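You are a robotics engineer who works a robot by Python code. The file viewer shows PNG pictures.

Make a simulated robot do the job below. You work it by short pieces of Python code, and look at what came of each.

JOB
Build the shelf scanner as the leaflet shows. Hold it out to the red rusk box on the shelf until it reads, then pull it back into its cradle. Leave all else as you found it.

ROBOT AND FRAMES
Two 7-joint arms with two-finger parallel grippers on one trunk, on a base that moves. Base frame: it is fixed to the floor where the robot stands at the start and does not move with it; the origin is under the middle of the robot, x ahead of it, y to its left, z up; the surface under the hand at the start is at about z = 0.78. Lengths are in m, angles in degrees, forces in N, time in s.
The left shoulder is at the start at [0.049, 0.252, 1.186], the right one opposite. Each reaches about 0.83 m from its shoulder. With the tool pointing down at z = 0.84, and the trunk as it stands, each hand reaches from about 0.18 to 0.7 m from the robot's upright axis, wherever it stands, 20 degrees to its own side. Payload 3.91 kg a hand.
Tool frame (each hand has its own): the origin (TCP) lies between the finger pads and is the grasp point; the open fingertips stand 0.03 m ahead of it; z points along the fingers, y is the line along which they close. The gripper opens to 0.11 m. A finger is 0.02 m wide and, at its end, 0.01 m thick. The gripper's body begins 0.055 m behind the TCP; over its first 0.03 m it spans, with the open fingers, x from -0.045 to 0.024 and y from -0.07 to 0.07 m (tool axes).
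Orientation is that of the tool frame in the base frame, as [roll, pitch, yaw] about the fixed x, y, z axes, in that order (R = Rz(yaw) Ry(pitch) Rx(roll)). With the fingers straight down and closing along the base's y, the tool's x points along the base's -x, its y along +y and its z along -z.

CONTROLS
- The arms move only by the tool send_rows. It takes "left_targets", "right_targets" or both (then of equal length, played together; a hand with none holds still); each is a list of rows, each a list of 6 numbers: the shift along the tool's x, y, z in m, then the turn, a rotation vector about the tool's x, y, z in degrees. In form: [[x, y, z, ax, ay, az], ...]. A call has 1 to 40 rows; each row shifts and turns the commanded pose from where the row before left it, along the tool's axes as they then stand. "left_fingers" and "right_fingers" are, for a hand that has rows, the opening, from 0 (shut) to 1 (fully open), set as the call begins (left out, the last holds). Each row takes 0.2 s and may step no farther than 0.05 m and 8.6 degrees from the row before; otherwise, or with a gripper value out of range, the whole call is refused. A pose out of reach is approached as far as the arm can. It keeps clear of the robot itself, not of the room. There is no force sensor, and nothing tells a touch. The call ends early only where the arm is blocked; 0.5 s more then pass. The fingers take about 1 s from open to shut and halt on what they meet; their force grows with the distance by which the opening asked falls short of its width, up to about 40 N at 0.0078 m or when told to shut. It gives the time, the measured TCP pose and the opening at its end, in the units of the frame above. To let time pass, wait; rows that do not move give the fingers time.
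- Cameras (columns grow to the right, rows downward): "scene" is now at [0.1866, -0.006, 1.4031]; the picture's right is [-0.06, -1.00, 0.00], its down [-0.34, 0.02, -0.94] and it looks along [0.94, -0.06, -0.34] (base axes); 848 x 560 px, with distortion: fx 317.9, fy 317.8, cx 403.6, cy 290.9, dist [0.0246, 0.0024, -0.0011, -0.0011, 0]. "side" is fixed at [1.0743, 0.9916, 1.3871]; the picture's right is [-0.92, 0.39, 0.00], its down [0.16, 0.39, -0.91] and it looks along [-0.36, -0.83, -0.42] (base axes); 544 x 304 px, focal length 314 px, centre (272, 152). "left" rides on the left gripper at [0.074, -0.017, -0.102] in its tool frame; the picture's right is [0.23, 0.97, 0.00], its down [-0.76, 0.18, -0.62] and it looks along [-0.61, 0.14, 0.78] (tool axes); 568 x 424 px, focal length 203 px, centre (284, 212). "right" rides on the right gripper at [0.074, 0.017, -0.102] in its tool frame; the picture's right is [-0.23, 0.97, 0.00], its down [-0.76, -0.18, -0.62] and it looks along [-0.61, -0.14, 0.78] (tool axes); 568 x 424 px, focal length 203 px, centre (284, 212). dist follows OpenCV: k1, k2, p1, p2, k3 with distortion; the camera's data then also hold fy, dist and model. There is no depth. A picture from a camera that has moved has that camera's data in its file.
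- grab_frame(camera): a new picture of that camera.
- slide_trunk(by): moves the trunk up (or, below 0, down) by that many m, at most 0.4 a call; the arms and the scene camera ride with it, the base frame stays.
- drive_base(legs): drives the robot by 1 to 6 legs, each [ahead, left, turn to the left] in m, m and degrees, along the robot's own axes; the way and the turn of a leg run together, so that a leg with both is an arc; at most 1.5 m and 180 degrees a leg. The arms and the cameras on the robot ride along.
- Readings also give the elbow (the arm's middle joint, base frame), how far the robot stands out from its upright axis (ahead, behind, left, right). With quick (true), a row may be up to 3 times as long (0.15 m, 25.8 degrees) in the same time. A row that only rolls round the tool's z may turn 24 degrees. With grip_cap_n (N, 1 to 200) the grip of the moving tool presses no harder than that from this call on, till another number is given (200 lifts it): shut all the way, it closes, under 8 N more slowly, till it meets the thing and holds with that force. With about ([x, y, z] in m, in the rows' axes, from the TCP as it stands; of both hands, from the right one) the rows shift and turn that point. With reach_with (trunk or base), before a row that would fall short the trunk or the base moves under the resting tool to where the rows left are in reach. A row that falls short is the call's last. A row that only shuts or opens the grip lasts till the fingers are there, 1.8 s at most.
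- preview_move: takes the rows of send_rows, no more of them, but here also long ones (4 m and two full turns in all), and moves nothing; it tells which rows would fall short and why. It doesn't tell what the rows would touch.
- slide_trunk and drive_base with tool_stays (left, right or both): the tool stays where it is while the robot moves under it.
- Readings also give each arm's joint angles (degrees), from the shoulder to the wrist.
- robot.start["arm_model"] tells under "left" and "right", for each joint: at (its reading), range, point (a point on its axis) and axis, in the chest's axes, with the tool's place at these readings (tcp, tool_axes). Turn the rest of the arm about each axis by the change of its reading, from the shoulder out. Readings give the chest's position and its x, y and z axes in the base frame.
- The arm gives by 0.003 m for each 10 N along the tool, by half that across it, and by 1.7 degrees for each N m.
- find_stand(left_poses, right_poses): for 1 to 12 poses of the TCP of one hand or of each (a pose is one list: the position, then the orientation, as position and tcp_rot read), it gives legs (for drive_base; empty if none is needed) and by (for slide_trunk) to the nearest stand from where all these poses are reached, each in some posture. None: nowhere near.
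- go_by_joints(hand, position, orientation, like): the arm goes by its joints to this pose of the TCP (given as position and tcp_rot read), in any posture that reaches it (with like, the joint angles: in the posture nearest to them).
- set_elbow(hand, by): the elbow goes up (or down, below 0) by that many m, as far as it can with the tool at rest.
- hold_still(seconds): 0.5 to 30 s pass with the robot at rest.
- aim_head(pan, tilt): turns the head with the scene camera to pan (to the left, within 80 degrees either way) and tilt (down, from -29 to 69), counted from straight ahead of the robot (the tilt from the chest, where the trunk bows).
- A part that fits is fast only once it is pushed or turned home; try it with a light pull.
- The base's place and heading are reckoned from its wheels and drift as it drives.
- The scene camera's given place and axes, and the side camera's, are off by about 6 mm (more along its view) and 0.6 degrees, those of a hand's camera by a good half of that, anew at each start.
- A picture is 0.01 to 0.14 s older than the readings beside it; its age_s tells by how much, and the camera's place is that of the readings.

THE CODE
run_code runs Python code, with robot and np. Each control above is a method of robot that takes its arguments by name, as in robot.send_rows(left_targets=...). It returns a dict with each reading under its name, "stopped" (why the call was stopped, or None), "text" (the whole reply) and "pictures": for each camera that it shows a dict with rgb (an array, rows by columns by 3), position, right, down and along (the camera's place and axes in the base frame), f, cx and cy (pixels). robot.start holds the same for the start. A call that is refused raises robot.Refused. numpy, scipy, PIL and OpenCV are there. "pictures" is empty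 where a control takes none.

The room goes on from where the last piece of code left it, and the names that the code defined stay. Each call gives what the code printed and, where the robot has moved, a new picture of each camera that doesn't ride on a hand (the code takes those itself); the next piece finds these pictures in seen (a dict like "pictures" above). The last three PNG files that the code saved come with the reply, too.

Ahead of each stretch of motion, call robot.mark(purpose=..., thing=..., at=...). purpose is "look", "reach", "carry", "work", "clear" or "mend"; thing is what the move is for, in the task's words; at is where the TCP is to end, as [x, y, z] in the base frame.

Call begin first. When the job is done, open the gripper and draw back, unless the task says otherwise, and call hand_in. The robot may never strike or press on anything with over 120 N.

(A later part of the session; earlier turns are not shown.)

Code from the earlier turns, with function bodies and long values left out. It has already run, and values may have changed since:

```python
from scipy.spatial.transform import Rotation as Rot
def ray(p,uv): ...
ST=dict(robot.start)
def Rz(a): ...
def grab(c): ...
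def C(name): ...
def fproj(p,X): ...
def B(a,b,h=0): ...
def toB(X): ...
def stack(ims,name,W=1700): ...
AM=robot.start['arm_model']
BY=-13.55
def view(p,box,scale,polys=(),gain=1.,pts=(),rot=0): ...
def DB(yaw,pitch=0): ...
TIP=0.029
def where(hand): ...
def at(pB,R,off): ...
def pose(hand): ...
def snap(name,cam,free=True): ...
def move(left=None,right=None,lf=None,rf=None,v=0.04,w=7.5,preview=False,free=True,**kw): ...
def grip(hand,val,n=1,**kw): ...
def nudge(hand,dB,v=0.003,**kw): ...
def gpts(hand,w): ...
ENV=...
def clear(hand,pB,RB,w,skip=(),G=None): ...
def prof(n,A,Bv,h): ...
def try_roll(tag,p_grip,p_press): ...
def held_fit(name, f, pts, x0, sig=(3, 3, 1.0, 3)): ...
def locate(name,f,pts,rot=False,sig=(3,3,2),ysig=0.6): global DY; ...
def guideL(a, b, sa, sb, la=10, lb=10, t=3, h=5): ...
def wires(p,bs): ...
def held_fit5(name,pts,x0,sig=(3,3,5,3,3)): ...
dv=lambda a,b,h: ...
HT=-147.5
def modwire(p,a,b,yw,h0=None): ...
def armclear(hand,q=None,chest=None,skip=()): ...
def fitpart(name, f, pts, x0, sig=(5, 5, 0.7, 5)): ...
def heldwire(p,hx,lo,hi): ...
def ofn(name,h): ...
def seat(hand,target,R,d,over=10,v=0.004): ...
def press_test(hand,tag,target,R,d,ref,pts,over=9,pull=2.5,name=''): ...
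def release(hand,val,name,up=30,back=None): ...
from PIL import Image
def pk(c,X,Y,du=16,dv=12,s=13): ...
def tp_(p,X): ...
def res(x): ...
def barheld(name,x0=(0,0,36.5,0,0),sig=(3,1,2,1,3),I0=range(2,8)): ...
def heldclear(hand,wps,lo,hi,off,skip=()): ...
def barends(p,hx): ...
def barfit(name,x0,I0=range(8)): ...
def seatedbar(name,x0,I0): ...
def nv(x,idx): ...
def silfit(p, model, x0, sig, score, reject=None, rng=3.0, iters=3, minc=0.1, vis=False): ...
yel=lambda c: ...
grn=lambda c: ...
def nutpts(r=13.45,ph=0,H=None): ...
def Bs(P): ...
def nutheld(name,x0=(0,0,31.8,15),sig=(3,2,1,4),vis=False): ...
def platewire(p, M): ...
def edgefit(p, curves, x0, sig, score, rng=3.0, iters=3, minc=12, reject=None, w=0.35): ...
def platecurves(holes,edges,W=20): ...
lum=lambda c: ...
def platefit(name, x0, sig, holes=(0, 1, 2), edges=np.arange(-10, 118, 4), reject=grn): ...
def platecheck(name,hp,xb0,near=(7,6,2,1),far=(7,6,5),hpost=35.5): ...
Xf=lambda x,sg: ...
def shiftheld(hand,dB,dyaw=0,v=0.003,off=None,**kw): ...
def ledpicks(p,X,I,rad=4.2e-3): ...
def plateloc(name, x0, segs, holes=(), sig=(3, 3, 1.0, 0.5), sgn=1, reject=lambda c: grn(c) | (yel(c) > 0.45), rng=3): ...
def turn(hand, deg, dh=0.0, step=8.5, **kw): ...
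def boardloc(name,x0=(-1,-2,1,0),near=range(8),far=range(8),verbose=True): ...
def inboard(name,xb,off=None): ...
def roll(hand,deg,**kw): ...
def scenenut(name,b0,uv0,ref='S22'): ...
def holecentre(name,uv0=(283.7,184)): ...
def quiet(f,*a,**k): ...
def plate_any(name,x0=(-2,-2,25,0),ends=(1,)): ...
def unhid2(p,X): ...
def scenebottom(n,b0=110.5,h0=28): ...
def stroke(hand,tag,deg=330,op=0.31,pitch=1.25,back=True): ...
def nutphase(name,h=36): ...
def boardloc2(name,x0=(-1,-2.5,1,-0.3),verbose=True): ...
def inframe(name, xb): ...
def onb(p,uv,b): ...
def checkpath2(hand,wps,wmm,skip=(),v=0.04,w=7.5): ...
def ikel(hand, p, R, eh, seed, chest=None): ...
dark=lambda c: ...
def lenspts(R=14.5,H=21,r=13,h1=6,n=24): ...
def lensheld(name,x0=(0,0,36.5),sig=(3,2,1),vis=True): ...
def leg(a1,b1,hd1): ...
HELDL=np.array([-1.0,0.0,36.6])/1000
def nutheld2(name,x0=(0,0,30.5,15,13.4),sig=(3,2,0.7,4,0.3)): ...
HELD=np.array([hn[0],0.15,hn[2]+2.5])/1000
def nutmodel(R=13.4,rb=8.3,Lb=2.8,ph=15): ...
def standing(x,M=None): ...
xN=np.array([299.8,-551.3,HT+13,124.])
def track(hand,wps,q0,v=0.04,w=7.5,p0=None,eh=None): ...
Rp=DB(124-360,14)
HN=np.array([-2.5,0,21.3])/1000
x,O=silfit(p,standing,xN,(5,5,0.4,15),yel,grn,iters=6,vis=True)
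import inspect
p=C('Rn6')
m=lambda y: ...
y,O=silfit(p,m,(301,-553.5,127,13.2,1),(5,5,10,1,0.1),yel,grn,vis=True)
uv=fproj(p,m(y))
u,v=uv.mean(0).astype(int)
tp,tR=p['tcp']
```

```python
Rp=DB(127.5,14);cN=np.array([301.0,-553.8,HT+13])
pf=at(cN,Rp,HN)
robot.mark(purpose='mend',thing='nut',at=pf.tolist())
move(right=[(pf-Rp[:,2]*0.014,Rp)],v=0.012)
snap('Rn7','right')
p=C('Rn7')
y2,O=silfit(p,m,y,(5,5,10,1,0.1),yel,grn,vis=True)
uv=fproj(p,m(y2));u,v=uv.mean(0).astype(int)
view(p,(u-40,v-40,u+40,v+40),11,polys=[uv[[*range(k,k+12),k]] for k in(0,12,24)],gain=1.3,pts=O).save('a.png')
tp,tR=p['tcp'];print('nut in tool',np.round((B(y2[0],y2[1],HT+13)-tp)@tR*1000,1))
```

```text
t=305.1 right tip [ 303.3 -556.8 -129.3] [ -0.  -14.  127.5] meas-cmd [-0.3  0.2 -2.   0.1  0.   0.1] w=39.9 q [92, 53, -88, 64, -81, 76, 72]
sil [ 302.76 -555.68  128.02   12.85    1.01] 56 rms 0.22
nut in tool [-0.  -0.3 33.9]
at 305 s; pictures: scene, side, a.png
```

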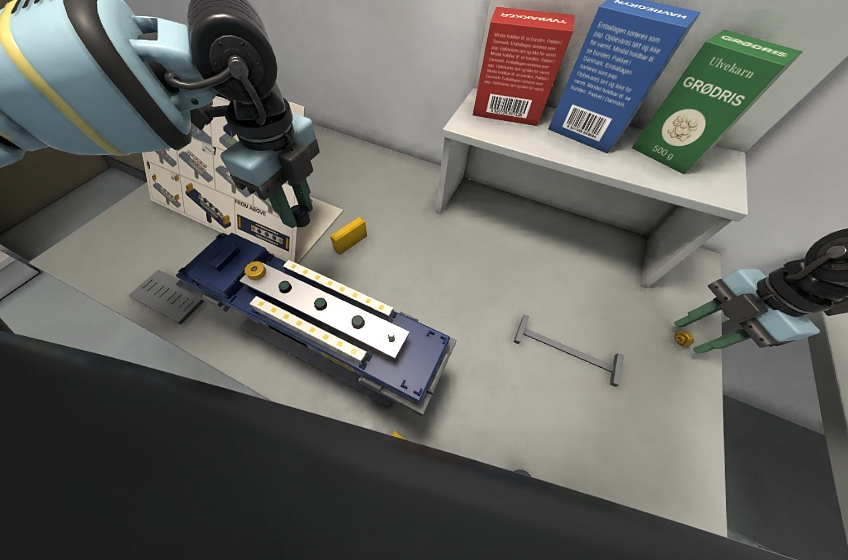

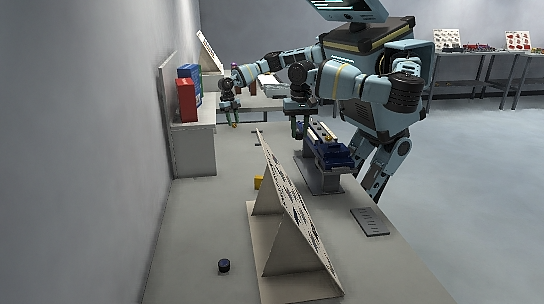

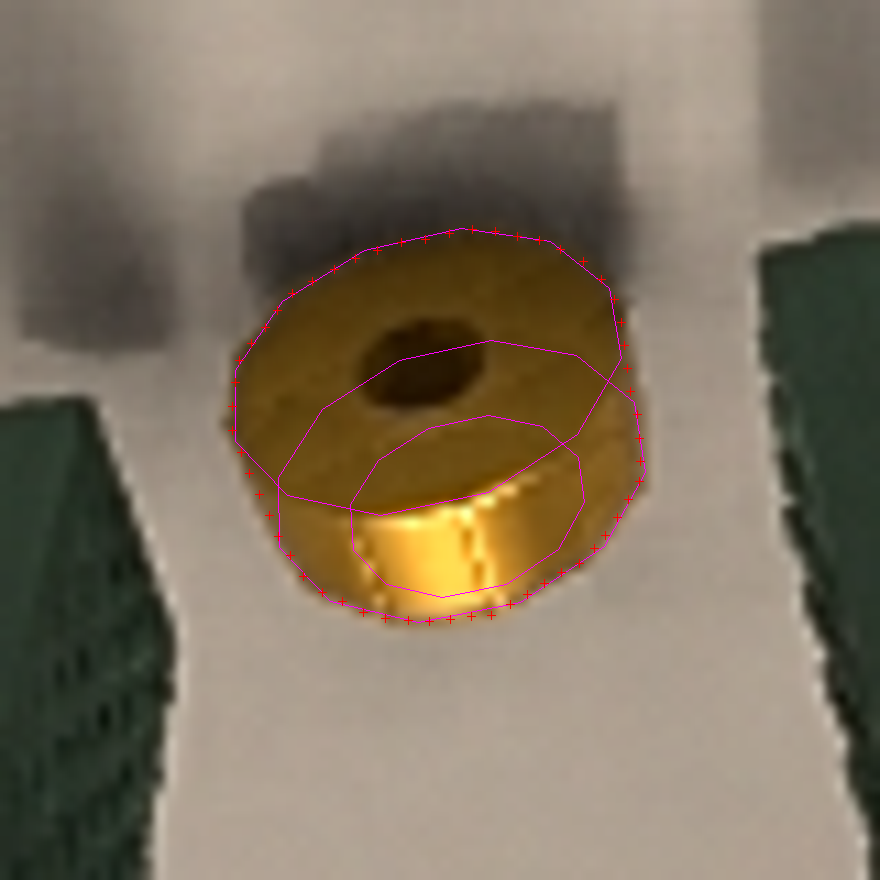

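```python
snap('Sn7','scene');ps=C('Sn7');tp,tR=C('Rn7')['tcp']
polys=[]
for s in(1,-1):
    lo=np.array([-10,s*19.95,0]);hi=np.array([10,s*29.95,29])
    X=np.array([[i,j,k] for i in(lo[0],hi[0]) for j in(lo[1],hi[1]) for k in(lo[2],hi[2])])
    X=tp+X@tR.T/1000;uv=fproj(ps,X)
    polys+=[uv[[i,j]] for i in range(8) for j in range(i) if bin(i^j).count('1')==1]
cam=toB(C('Rn7')['position']);c0=np.array([y2[0],y2[1],HT+13])
pts=[]
for k in(1.0,1.043):
    c=cam+(c0-cam)*k;uvn=fproj(ps,standing(np.r_[c,128]));pts.append(fproj(ps,B(*c))[0]);print(k,np.round(c,1),pts[-1])
u,v=pts[0].astype(int);bx=(u-25,v-35,u+45,v+25)
stack([view(ps,bx,12,gain=1.3),view(ps,bx,12,polys=polys,gain=1.3,pts=pts)],'a.png')
xs=silfit(ps,lambda x:standing(x),(300,-552,HT+13,128),(8,8,0.05,2),yel,grn)
print(fproj(ps,B(*xs[:3])))
```

```text
1.0 [ 302.8 -555.7 -134.5] [687.0023 338.104 ]
1.043 [ 300.6 -551.9 -139.1] [682.6137 339.1782]
sil [ 299.81 -551.05 -134.5   127.66] 30 rms 0.19
[[684.0379 338.3569]]
at 305 s; pictures: a.png
```

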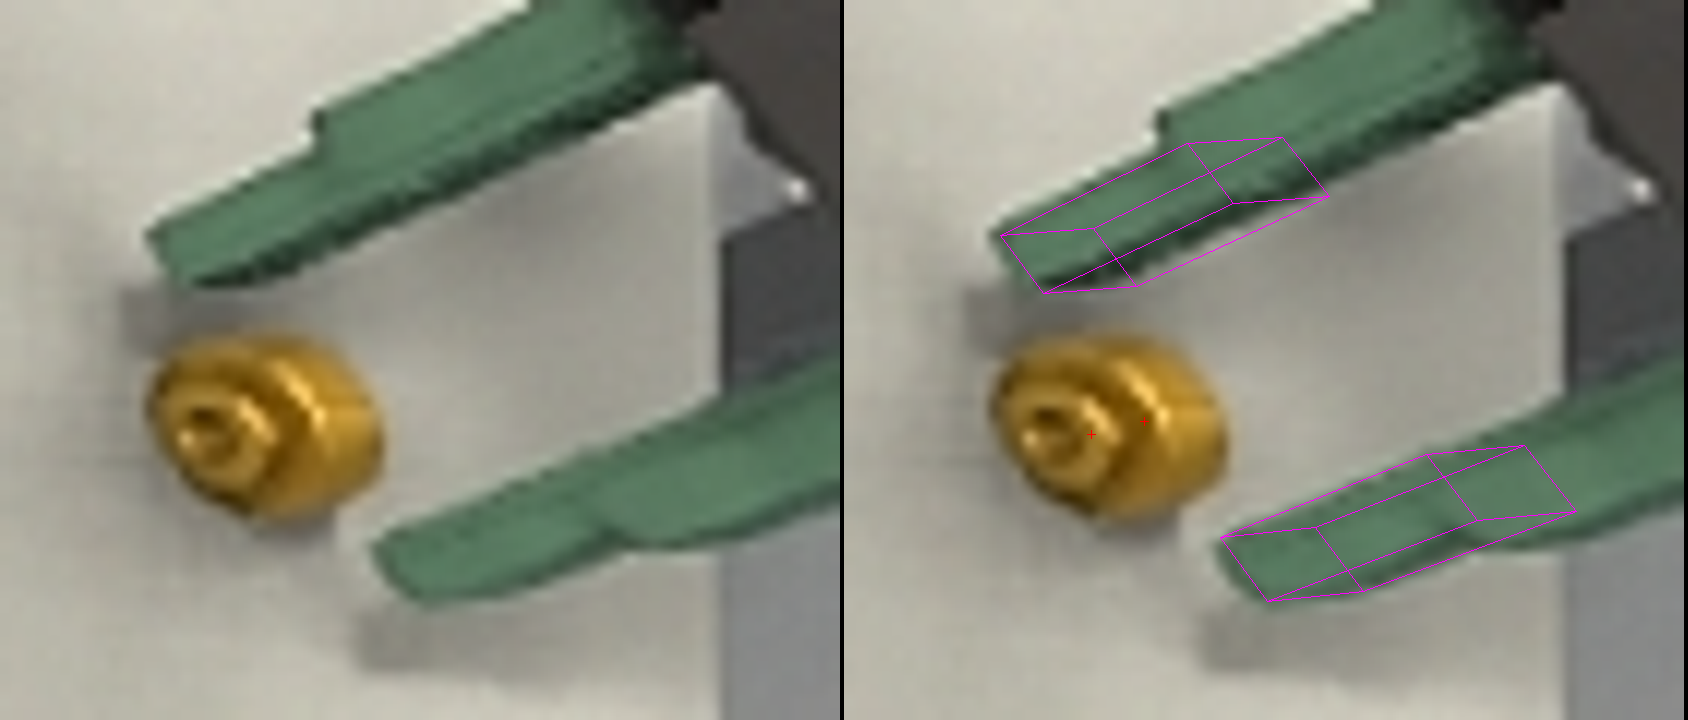

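```python
p0,R0=pose('right')
pf=p0+R0@np.array([0.8,-0.7,15.0])/1000
move(right=[(pf,R0)],v=0.008)
grip('right',0.0,grip_cap_n=15)
snap('Rn8','right',False)
move(right=[(pf+[0,0,0.014],R0)],v=0.014)
snap('Rn9','right')
def nutside(name,x0=(-2.5,0,22,0,0),sig=(3,2,2,5,5),k=0.985):
    p=C(name);tp,tR=p['tcp'];M=nutmodel(R=13.4*k)
    def m(x):
        P=np.c_[-M[:,2],M[:,0],M[:,1]]
        return tp+(P@Rot.from_euler('yz',[14+x[3],x[4]],degrees=True).as_matrix().T+x[:3])@tR.T/1000
    x,O=silfit(p,m,x0,sig,yel,grn,vis=True);uv=fproj(p,m(x));u,v=uv.mean(0).astype(int)
    return x,view(p,(u-40,v-40,u+40,v+40),10,polys=[uv[[*range(k,k+12),k]] for k in(0,12,24)],gain=1.3,pts=O)
a1,i1=nutside('Rn8');a2,i2=nutside('Rn9');stack([i1,i2],'a.png')
```

```text
t=305.9 right tip [ 302.2 -553.9 -144.1] [ -0.  -14.  127.5] meas-cmd [ 0.5  1.1 -0.1  0.1  0.1  0. ] w=39.9 q [91, 52, -88, 63, -81, 75, 72]
t=307.8 right grip w=24.5 meas-cmd [ 0.4  0.9 -0.1  0.1  0.1  0. ] None
t=308.7 right tip [ 302.4 -554.3 -130.1] [ -0.  -14.  127.5] meas-cmd [ 2.5 -0.9 -0.4  0.  -0.   0. ] w=24.5 q [92, 53, -88, 65, -81, 76, 73]
sil [-1.59  0.32 20.86 -0.2   1.41] 39 rms 0.25
sil [-2.72  0.09 22.3   0.09  0.75] 41 rms 0.18
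at 309 s; pictures: scene, side, a.png
```

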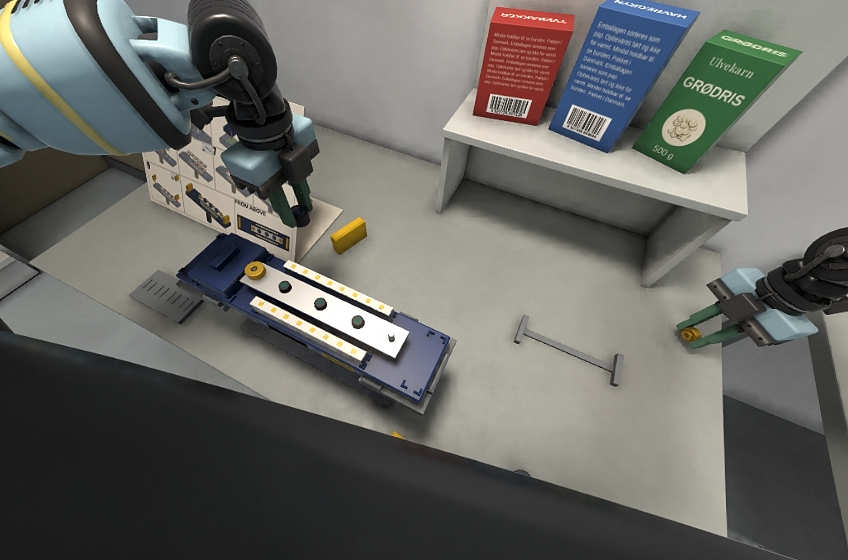

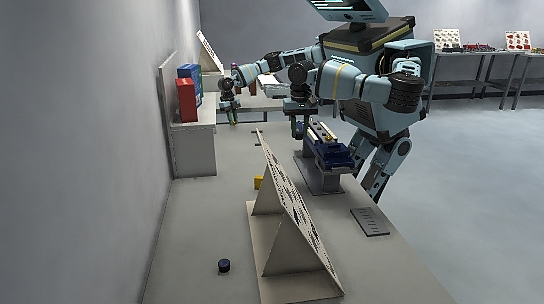

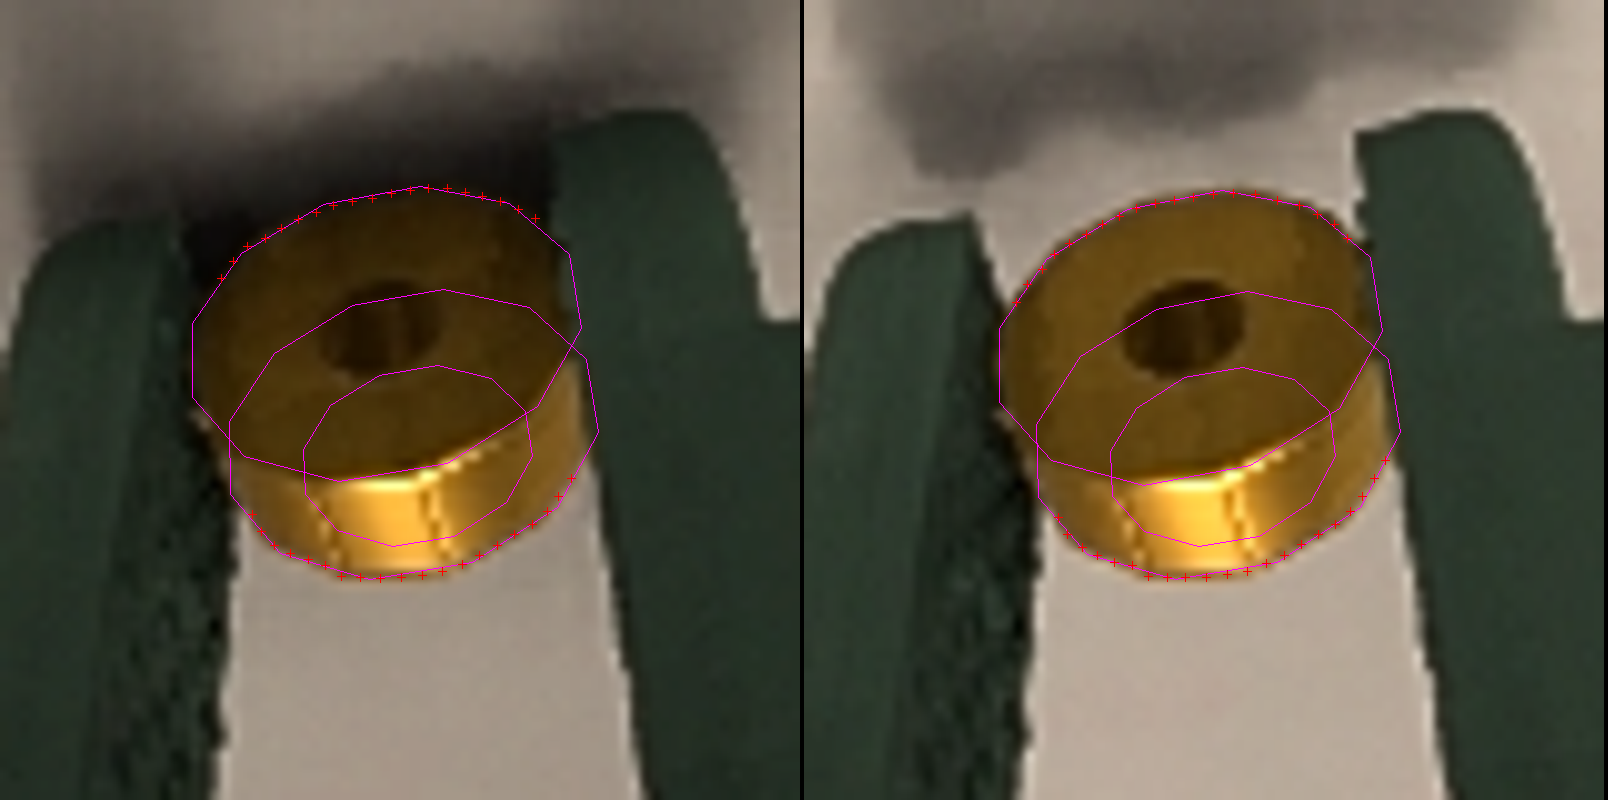

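```python
print(list(ENV.keys()))
HN=np.array([-2.5,0.1,22.1])/1000
RN=DB(-58,-76)@Rot.from_euler('z',-0.7,degrees=True).as_matrix().T
RN=DB(-58,-76)
print(np.round(Rz(-BY)@RN,3))
post=np.array([-1,-113.5])
p0,R0=pose('right')
wps=[(at((280,-520,-60),DB(90,0),HN),DB(90,0)),
     (at((215,-430,10),DB(25,-18),HN),DB(25,-18)),
     (at((120,-300,65),DB(-35,-48),HN),DB(-35,-48)),
     (at((25,-155,72),DB(-58,-76),HN),RN),
     (at((*post,62),RN,HN),RN)]
checkpath2('right',wps,24.5,v=0.035,w=8)
move(right=wps,preview=True,v=0.035,w=8)
print(clear('right',toB(at((*post,37),RN,HN)),Rz(-BY)@RN,24.5,(),gpts('right',24.5)))
```

```text
['cradleL', 'cradleR', 'board', 'cells', 'pillarL', 'pillarR', 'base', 'postL', 'postR', 'leaflet', 'lens2', 'shelf', 'shelfL', 'shelfR', 'wall', 'lipL', 'guides', 'rib', 'bump2', 'm0', 'm60', 'plate', 'm-60', 'barN', 'barF', 'stand', 'nutL', 'table2']
[[-0.128  0.848 -0.514]
 [ 0.205  0.53   0.823]
 [ 0.97   0.    -0.242]]
least room 15.8 postR tip row 29 of 30 [55, 56, 51, 49, 51, 54, 57, 60, 65, 72, 79, 87, 93, 99, 99, 99, 99, 99, 99, 99, 99, 99, 99, 99, 84, 64, 55, 42, 24, 15]
30 rows: right hand would fall short: row 11, 12, 13, 14, 15, 16, 17, 18, 19, 20, 21, 22, 23, 24, 25, 26, 28, 29, 30 (row 11: joint 3, 7 at its end (1 is at the shoulder); short by 0.016 m and 8.0 degrees; another posture of the arm reaches the last pose; with reach_with the robot looks for a place from which the rows are in reach)
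(np.float64(0.9003823407484504), 'postR', np.str_('tip'))
at 309 s; pictures: scene, side
```

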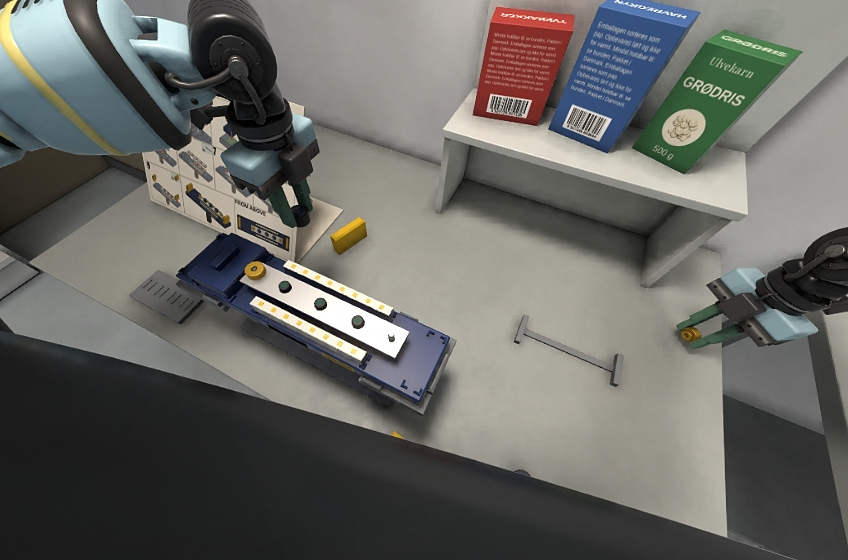

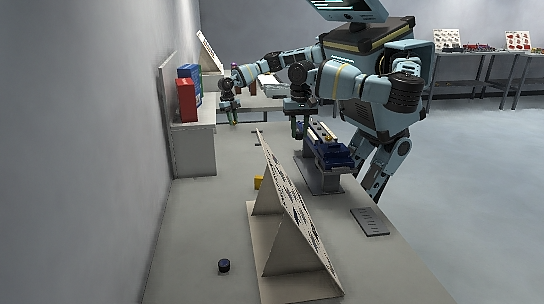

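```python
def DR(az,t,roll): return DB(az,t)@Rz(-roll)
print(np.abs(DR(122,76,180)-RN).max())
wps=[(at((282,-525,-65),DR(127,16,25),HN),DR(127,16,25)),
     (at((215,-430,10),DR(125,35,80),HN),DR(125,35,80)),
     (at((120,-300,62),DR(123,58,140),HN),DR(123,58,140)),
     (at((25,-155,70),RN,HN),RN),
     (at((*post,60),RN,HN),RN)]
checkpath2('right',wps,24.5,v=0.035,w=8)
move(right=wps,preview=True,v=0.035,w=8)
q=ST['right_joint angles']
for P,R in wps:
    for eh in (200,):
        q,e=ikel('right',P,R,eh,q);print(np.round(q),round(e,2),armclear('right',q))
print(np.round(toB(ST['right_elbow'])) if 'right_elbow' in ST else [k for k in ST if 'elbow' in k])
```

```text
1.6653345369377348e-16
least room 13.8 postR tip row 27 of 28 [56, 56, 46, 42, 49, 61, 52, 37, 23, 24, 28, 37, 52, 68, 85, 99, 99, 99, 99, 99, 99, 88, 72, 56, 52, 40, 23, 13]
28 rows: every row is in reach
[ 97.  57. -86.  77. -80.  81.  57.] 0.0 (81, 'shelf', 11, array([  48., -706.,  200.]), array([ 319., -573.,  138.]))
[ 95.  59. -77.  90. -64.  84.  15.] 0.0 (113, 'shelf', 11, array([  41., -714.,  200.]), array([ 287., -528.,  184.]))
[ 96.  57. -83. 107. -44.  64. -37.] 0.0 (157, 'shelf', 11, array([  49., -706.,  200.]), array([ 219., -449.,  176.]))
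[ 102.   41. -102.  115.  -21.   32.  -92.] 0.0 (162, 'cradleR', 11, array([  99., -626.,  200.]), array([ 134., -329.,  124.]))
[ 103.   33. -105.  115.  -17.   24.  -95.] 0.0 (120, 'cradleR', 11, array([ 115., -584.,  200.]), array([ 108., -288.,  114.]))
[  59. -689.  177.]
at 309 s; pictures: scene, side
```

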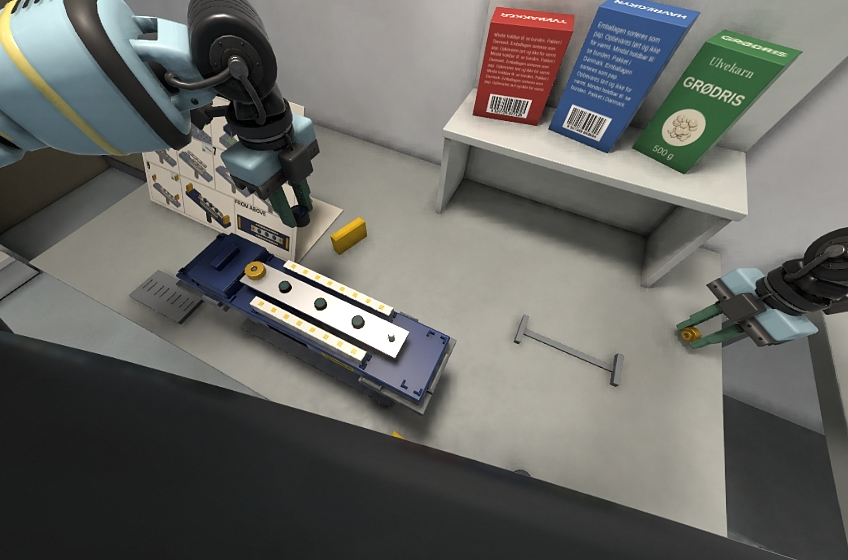

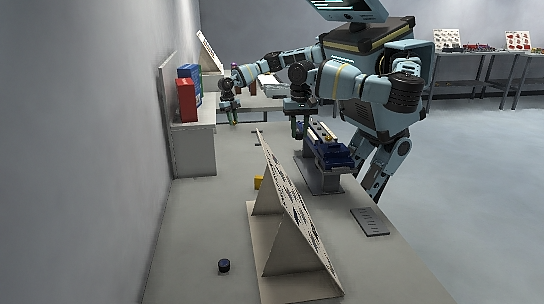

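```python
wps=[(at((262,-528,-70),DR(127,16,25),HN),DR(127,16,25)),
     (at((185,-435,8),DR(125,35,80),HN),DR(125,35,80)),
     (at((105,-300,62),DR(123,58,140),HN),DR(123,58,140)),
     (at((20,-150,68),RN,HN),RN),
     (at((*post,58),RN,HN),RN)]
checkpath2('right',wps,24.5,v=0.035,w=8)
r=move(right=wps,preview=True,v=0.035,w=8)
if 'every row' in r['text']:
    robot.mark(purpose='carry',thing='nut',at=at((*post,37),RN,HN).tolist())
    move(right=wps,v=0.035,w=8)
    snap('Rn10','right');snap('Sn10','scene')
    a3,i3=nutside('Rn10')
    stack([view(C('Rn10'),(0,0,568,424),1.6),i3],'a.png')
```

```text
least room 11.8 postR tip row 27 of 28 [55, 65, 59, 61, 71, 81, 67, 54, 45, 48, 55, 63, 75, 90, 99, 99, 99, 99, 99, 99, 99, 82, 66, 51, 50, 35, 19, 11]
28 rows: every row is in reach
t=314.8 right tip [  -5.  -107.3   58.6] [ -0.  76. -58.] meas-cmd [-0.3  0.6 -0.4 -0.1  0.1  0. ] w=24.5 q [71, 31, -68, 115, -67, 45, -56]
sil [-1.66  0.27 21.09 -2.56  1.2 ] 38 rms 0.36
at 315 s; pictures: scene, side, a.png
```

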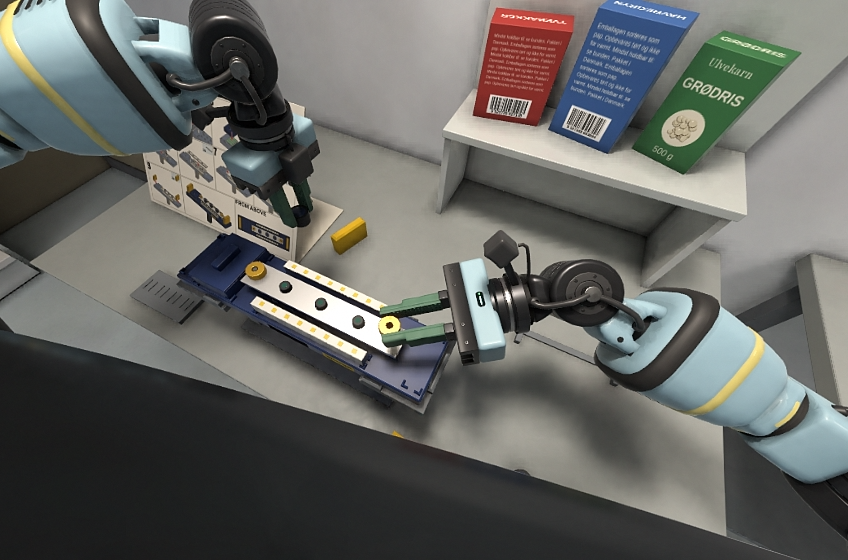

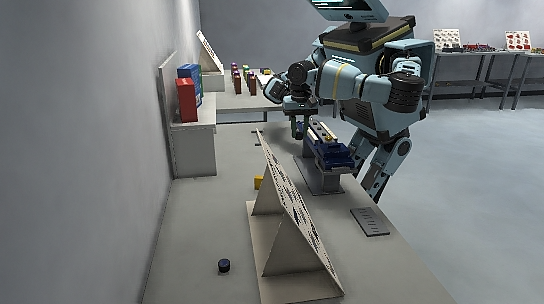

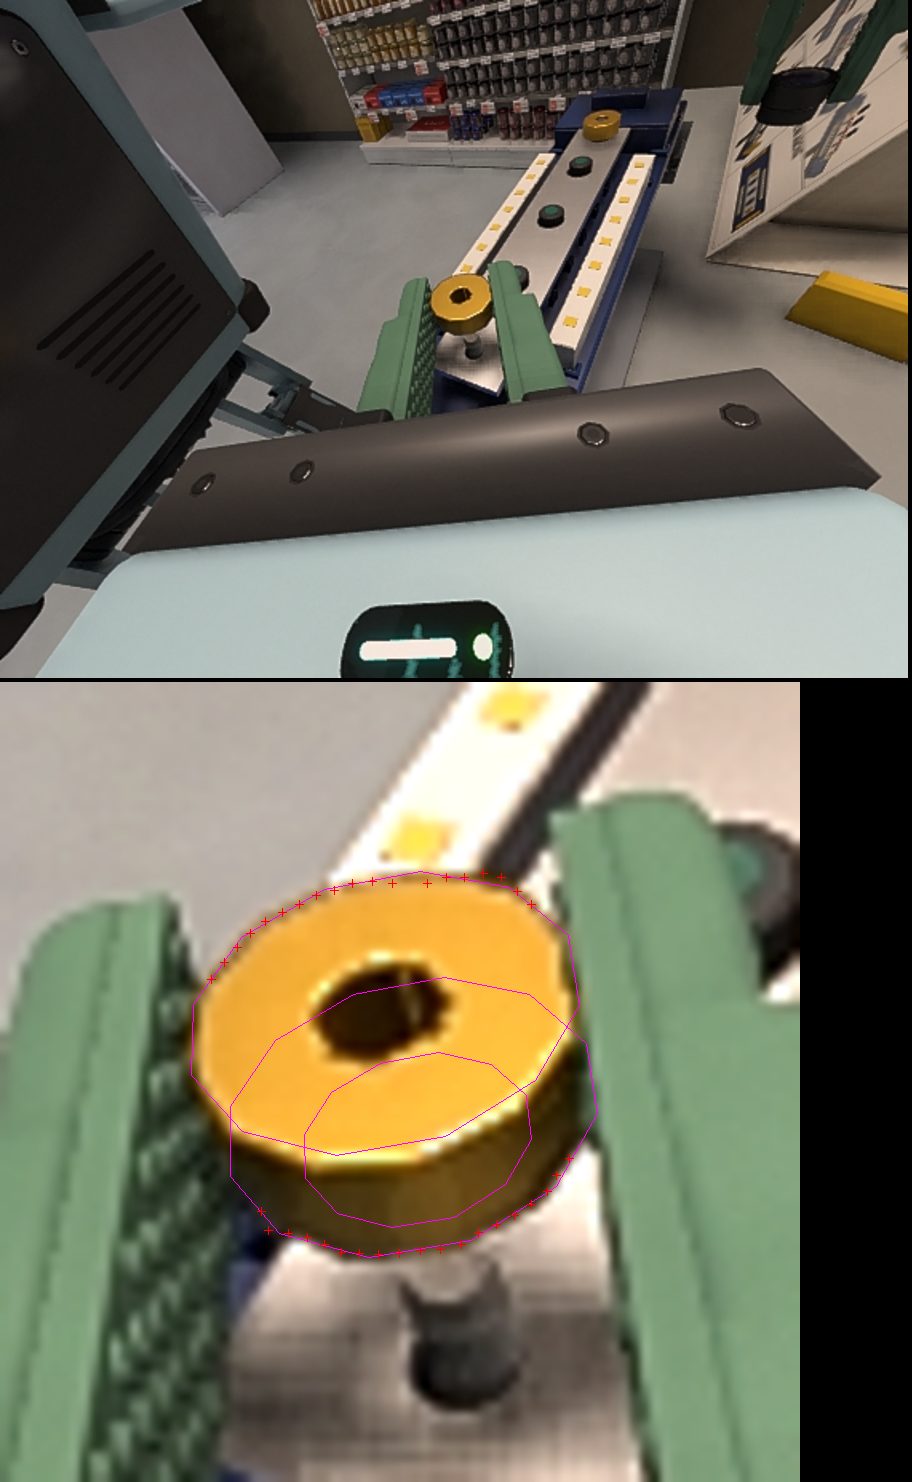

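```python
xb=boardloc2('Rn10');p=C('Rn10');tp,tR=p['tcp']
def tob(X,xb): return (toB(X)-xb[:3])@Rz(xb[3])
for off in (HN,np.array([-1.7,0.3,21.0])/1000): print('nut in board',np.round(tob(tp+tR@off,xb),2))
xs=boardloc('Sn10',(-0.2,-2.5,0,-0.4),near=range(0,8),far=range(2,8));ps=C('Sn10')
# nut top hole centre in both
c=ps['rgb'].astype(float)
uvs=holecentre('Sn10',(389.5,325));uvh=holecentre('Rn10',(288,185));print(uvs,uvh)
def rayb(p,uv,xb): return tob(p['position'],xb),ray(p,uv)[0]@Rz(BY+xb[3])
def trib(L):
    A=np.zeros((3,3));b=np.zeros(3)
    for o,v in L: M=np.eye(3)-np.outer(v,v);A+=M;b+=M@o
    X=np.linalg.solve(A,b);return X,[np.round((np.eye(3)-np.outer(v,v))@(X-o),2) for o,v in L]
print(trib([rayb(ps,uvs,xs),rayb(p,uvh,xb)]))
an=np.linspace(0,2*np.pi,25);ring=lambda r,h,b=-110:np.c_[r*np.cos(an),b+r*np.sin(an),np.full(25,h)]
pl=[fproj(p,Bs(ring(4,h)@Rz(xb[3]).T+xb[:3])) for h in(24,36)]
stack([view(p,(265,160,325,240),11,polys=pl,pts=[uvh]),view(ps,(365,300,415,360),14,pts=[uvs])],'a.png')
```

```text
Rn10 board [-0.12 -4.13  0.05 -0.22] [0, 1, 2, 3, 4, 5, 6, 7] [0, 1, 2, 3, 4, 5, 6, 7] med 0.18
nut in board [  -0.57 -109.15   57.76]
nut in board [   0.06 -109.78   58.8 ]
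Sn10 board [-0.32 -2.67 -0.6  -0.43] 8 6 med 0.06
[389.52   325.3288] [288.1528 185.0834]
(array([  -0.5731, -109.0364,   62.4451]), [array([0.01, 0.02, 0.01]), array([-0.01, -0.02, -0.01])])
at 315 s; pictures: a.png
```

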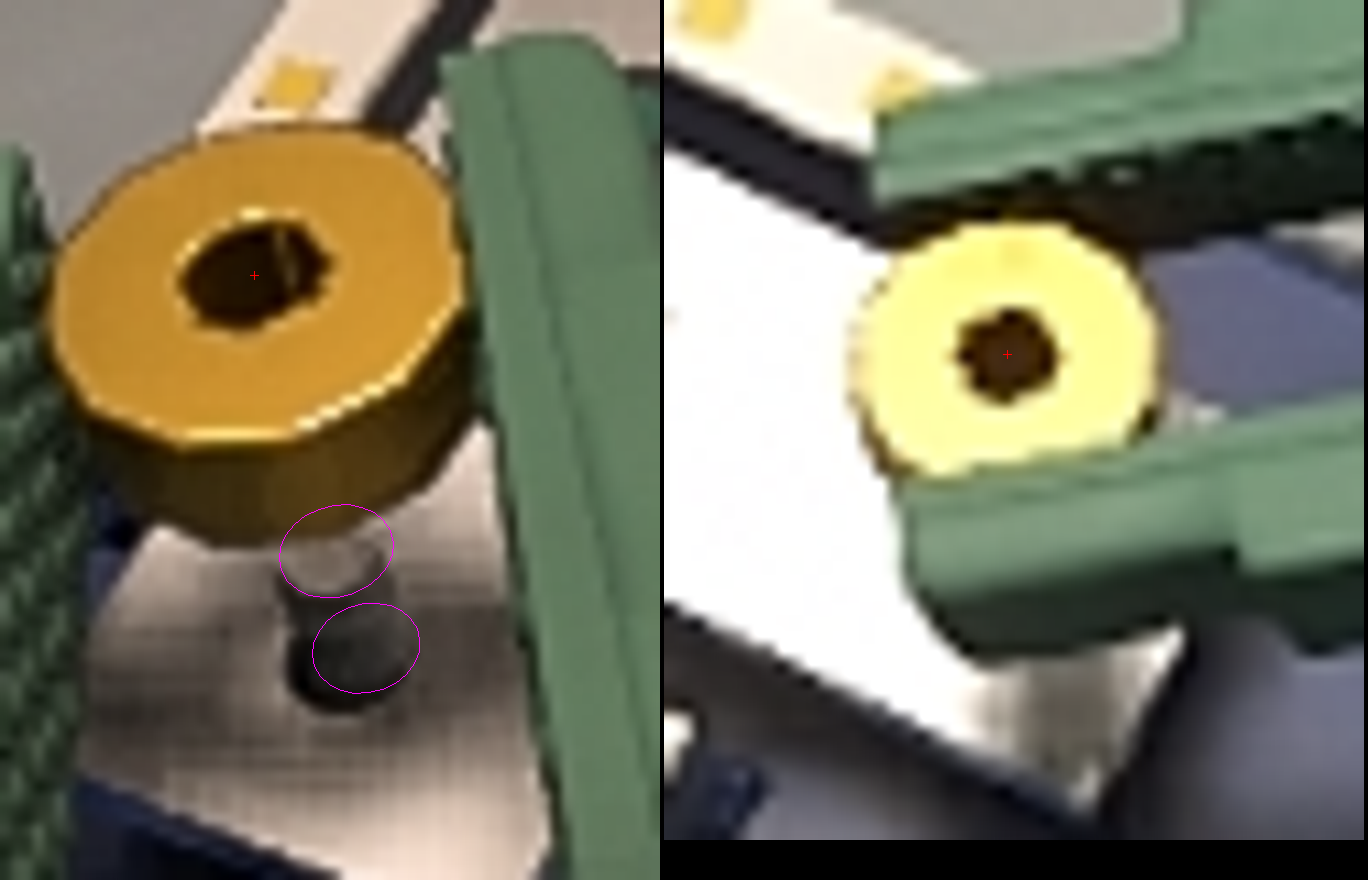

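```python
HELD=HN
def nutnow(tag):
    snap('R'+tag,'right');snap('S'+tag,'scene');p=C('R'+tag);ps=C('S'+tag)
    xb=boardloc2('R'+tag,verbose=False);xs=boardloc('S'+tag,(-0.2,-2.5,0,-0.4),near=range(0,8),far=range(2,8),verbose=False)
    tp,tR=p['tcp'];c=tob(tp+tR@HN,xb);g=fproj(ps,Bs((c+[0,0,4.7])@Rz(xs[3]).T+xs[:3]))[0]
    uvs=holecentre('S'+tag,g);uvh=holecentre('R'+tag,(288,185))
    X,e=trib([rayb(ps,uvs,xs),rayb(p,uvh,xb)]);print('hand',np.round(c,2),'tri top',np.round(X,2),np.round(np.linalg.norm(e[0]),2),np.round(uvh,2))
    pl=[fproj(p,Bs(ring(4,h)@Rz(xb[3]).T+xb[:3])) for h in(24,36)];u,v=g.astype(int)
    stack([view(p,(255,155,325,235),10,polys=pl,pts=[uvh]),view(ps,(u-25,v-25,u+25,v+35),13,pts=[uvs])],'a.png');return X
nudge('right',(0.4,-1.0,-11.5),0.006)
X=nutnow('n11')
```

```text
t=315.7 right tip [  -4.5 -108.1   47.1] [ -0.1  76.  -58.1] meas-cmd [ 0.6  1.  -0.4 -0.1  0.1 -0. ] w=24.5 q [69, 31, -68, 114, -67, 45, -58]
hand [   0.59 -110.14   46.27] tri top [   0.59 -109.97   50.95] 0.02 [288.15 185.09]
at 316 s; pictures: scene, side, a.png
```

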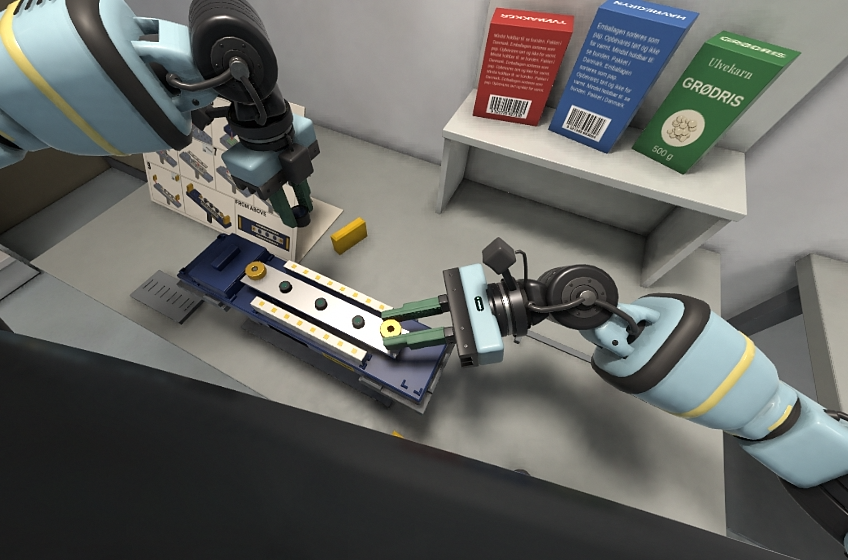

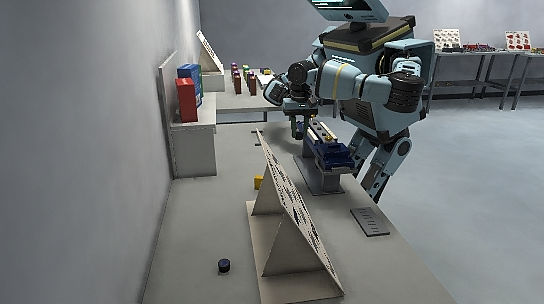

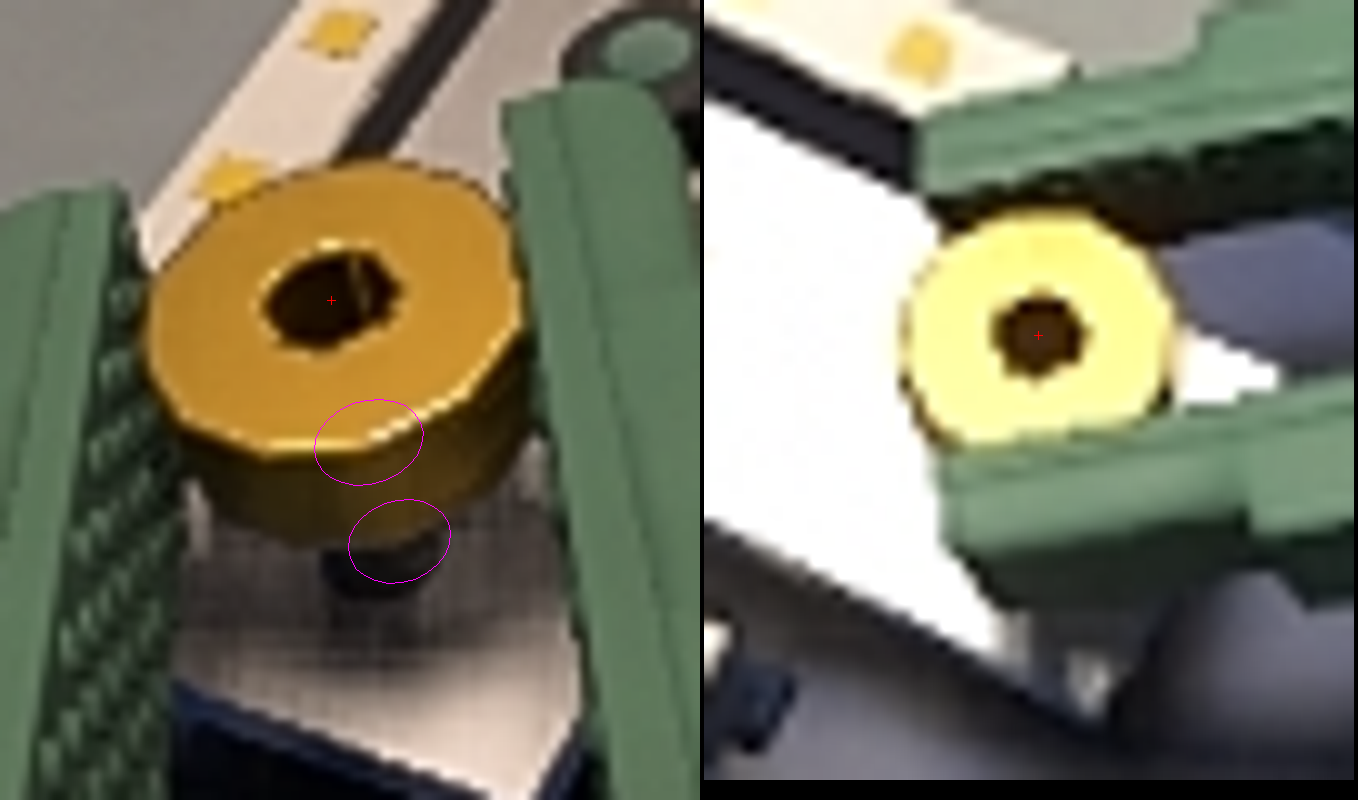

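```python
p0,R0=pose('right');d=lambda *v:Rz(BY)@np.array(v)/1000
move(right=[(p0+d(-0.8,-0.2,-1.0),R0,0.002),(p0+d(-0.8,-0.2,-6),R0,0.002)],free=False)
X=nutnow('n12')
```

```text
t=316.7 right tip [  -5.3 -108.3   41.1] [ -0.1  76.  -58.1] meas-cmd [ 0.4  0.5  1.3 -0.   0.1  0. ] w=24.5 q [69, 31, -68, 113, -67, 45, -59]
hand [  -0.18 -110.12   40.08] tri top [  -1.55 -110.91   43.27] 1.89 [288.13 185.07]
at 317 s; pictures: scene, side, a.png
```

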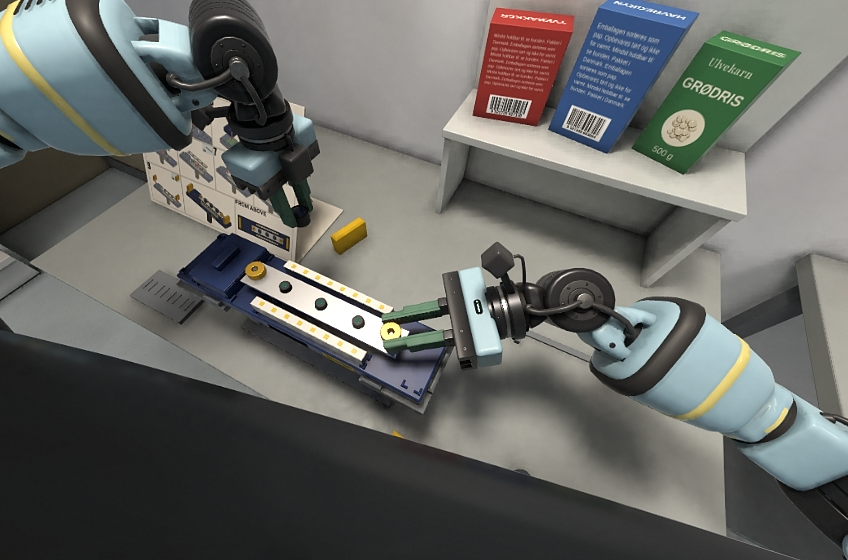

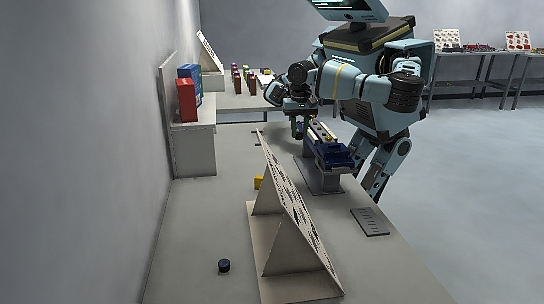

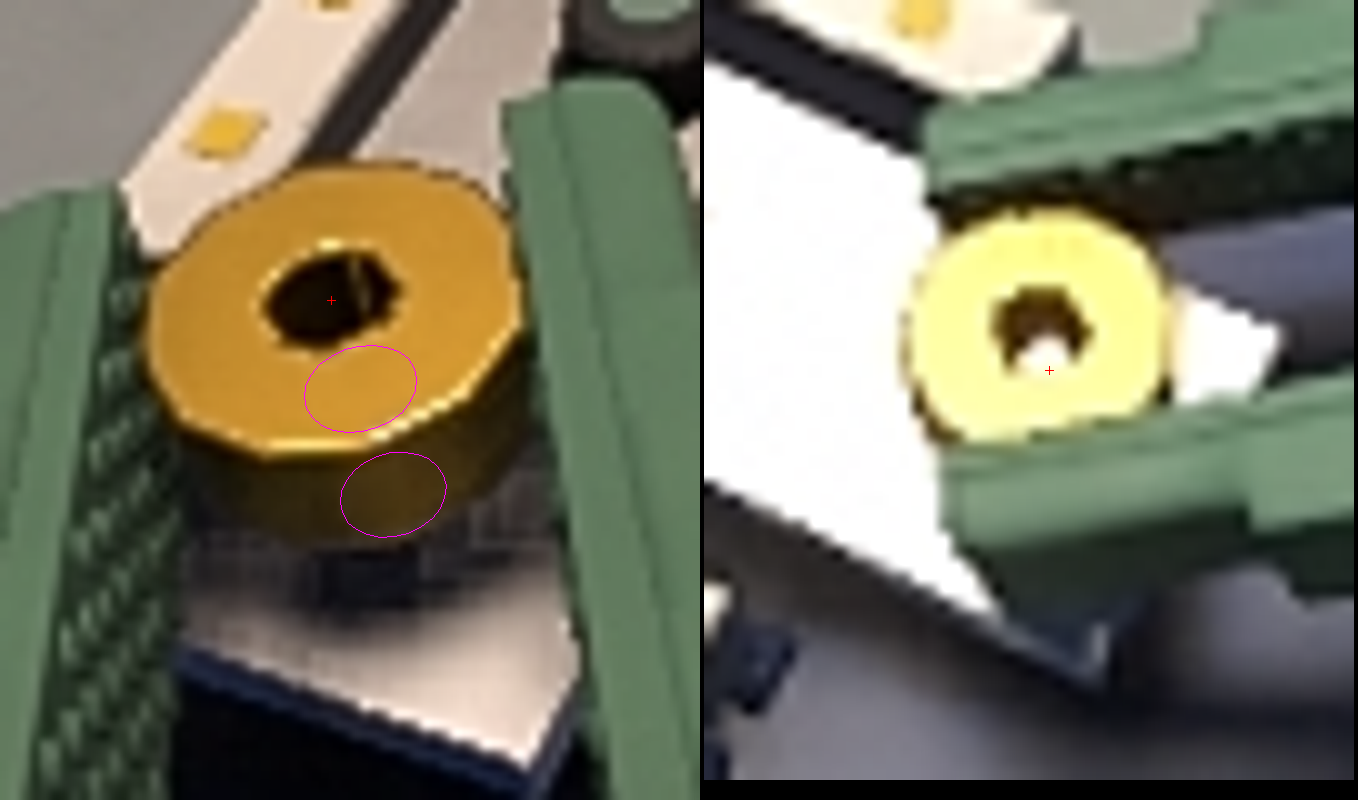

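```python
nudge('right',(0,0,-3.3),0.002,free=False)
snap('Rn13','right');p=C('Rn13');xb=boardloc2('Rn13');tp,tR=p['tcp'];print(np.round(tob(tp+tR@HN,xb),2),holecentre('Rn13',(288,185)))
print(AM['right']['range'])
pc=toB(tp+tR@HN)[:2];print(pc)
p0,R0=pose('right');TO=np.array([0,0,TIP])
wps=[(p0+d(2,-3,18),R0),
     (at((pc[0],pc[1],62),DR(122,50,225),TO),DR(122,50,225)),
     (at((pc[0],pc[1],58),DR(122,20,285),TO),DR(122,20,285)),
     (at((pc[0],pc[1],47),DR(122,0,330),TO),DR(122,0,330))]
ENV['nutR']=ENV['nutL']
print(ENV['nutL'],ENV['postR'])
del ENV['nutR']
checkpath2('right',wps,35,skip=('postR',),v=0.03,w=8.4)
r=move(right=wps,preview=True,v=0.03,w=8.4)
```

```text
t=317.4 right tip [  -5.3 -108.3   37.8] [ -0.1  76.  -58.1] meas-cmd [ 0.6  0.2  1.6 -0.2 -0.   0.1] w=24.7 q [68, 31, -68, 113, -67, 45, -60]
Rn13 board [-0.64 -3.72  0.21 -0.32] [0, 1, 2, 3, 4, 5, 6, 7] [0, 1, 2, 3, 4, 5, 6, 7] med 0.18
[   0.09 -110.68   37.18] [288.1704 185.1356]
[[-66.0, 170.0], [-23.0, 147.0], [-147.0, 147.0], [2.0, 144.0], [-164.0, 164.0], [-115.0, 115.0], [-172.0, 172.0]]
[  -1.1691 -114.3963]
(array([  0. , 108.5,  30.5]), array([14. , 13.5,  6.5]), array([[1., 0., 0.],
       [0., 1., 0.],
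       [0., 0., 1.]])) (array([   0. , -110. ,   18.5]), array([ 7. ,  7. , 18.5]), array([[1., 0., 0.],
       [0., 1., 0.],
       [0., 0., 1.]]))
least room 16.2 plate tip row 5 of 22 [16, 19, 17, 16, 16, 16, 16, 17, 17, 16, 17, 17, 18, 19, 21, 22, 22, 21, 21, 21, 21, 21]
22 rows: every row is in reach
at 317 s; pictures: scene, side
```

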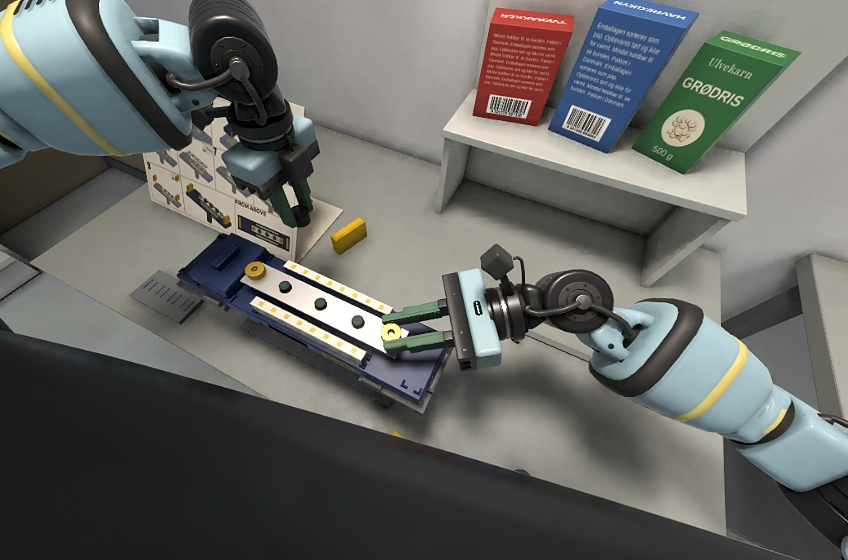

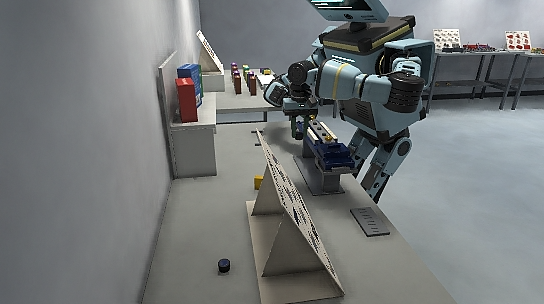

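```python
wps=[(p0+d(2,-3,23),R0),
     (at((pc[0],pc[1],72),DR(122,50,225),TO),DR(122,50,225)),
     (at((pc[0],pc[1],64),DR(122,20,285),TO),DR(122,20,285)),
     (at((pc[0],pc[1],47),DR(122,0,330),TO),DR(122,0,330))]
checkpath2('right',wps,35,skip=('postR',),v=0.03,w=8.4)
robot.mark(purpose='reach',thing='nut',at=at((pc[0],pc[1],33),DR(122,0,330),TO).tolist())
grip('right',0.32,grip_cap_n=200)
move(right=wps,v=0.03,w=8.4)
snap('Rn14','right');snap('Sn14','scene');p=C('Rn14');xb=boardloc2('Rn14');tp,tR=p['tcp'];print(np.round(tob(tp+tR@TO,xb),2))
pl=[fproj(p,Bs(ring(r,h)@Rz(xb[3]).T+xb[:3])) for r,h in((4.3,41),(13.2,41),(13.2,31))]
stack([view(p,(0,0,568,424),1.5),view(p,(245,130,325,220),9,polys=pl)],'a.png')
```

```text
least room 21.0 plate tip row 21 of 22 [21, 24, 24, 23, 23, 24, 25, 26, 26, 25, 25, 25, 25, 26, 27, 28, 27, 25, 24, 23, 22, 21]
t=318.0 right grip w=35.4 meas-cmd [ 0.4  0.2  1.6 -0.1 -0.   0.1] None
t=322.8 right tip [  -1.2 -114.3   47. ] [ 0.  0. 92.] meas-cmd [-0.2  1.2  0.2 -0.1  0.1  0.2] w=35.4 q [112, 1, -87, 108, -89, 93, -154]
Rn14 board [ 0.64 -3.24  0.92 -0.15] [] [2] med 0.00
[  -1.62 -110.8    46.13]
at 323 s; pictures: scene, side, a.png
```

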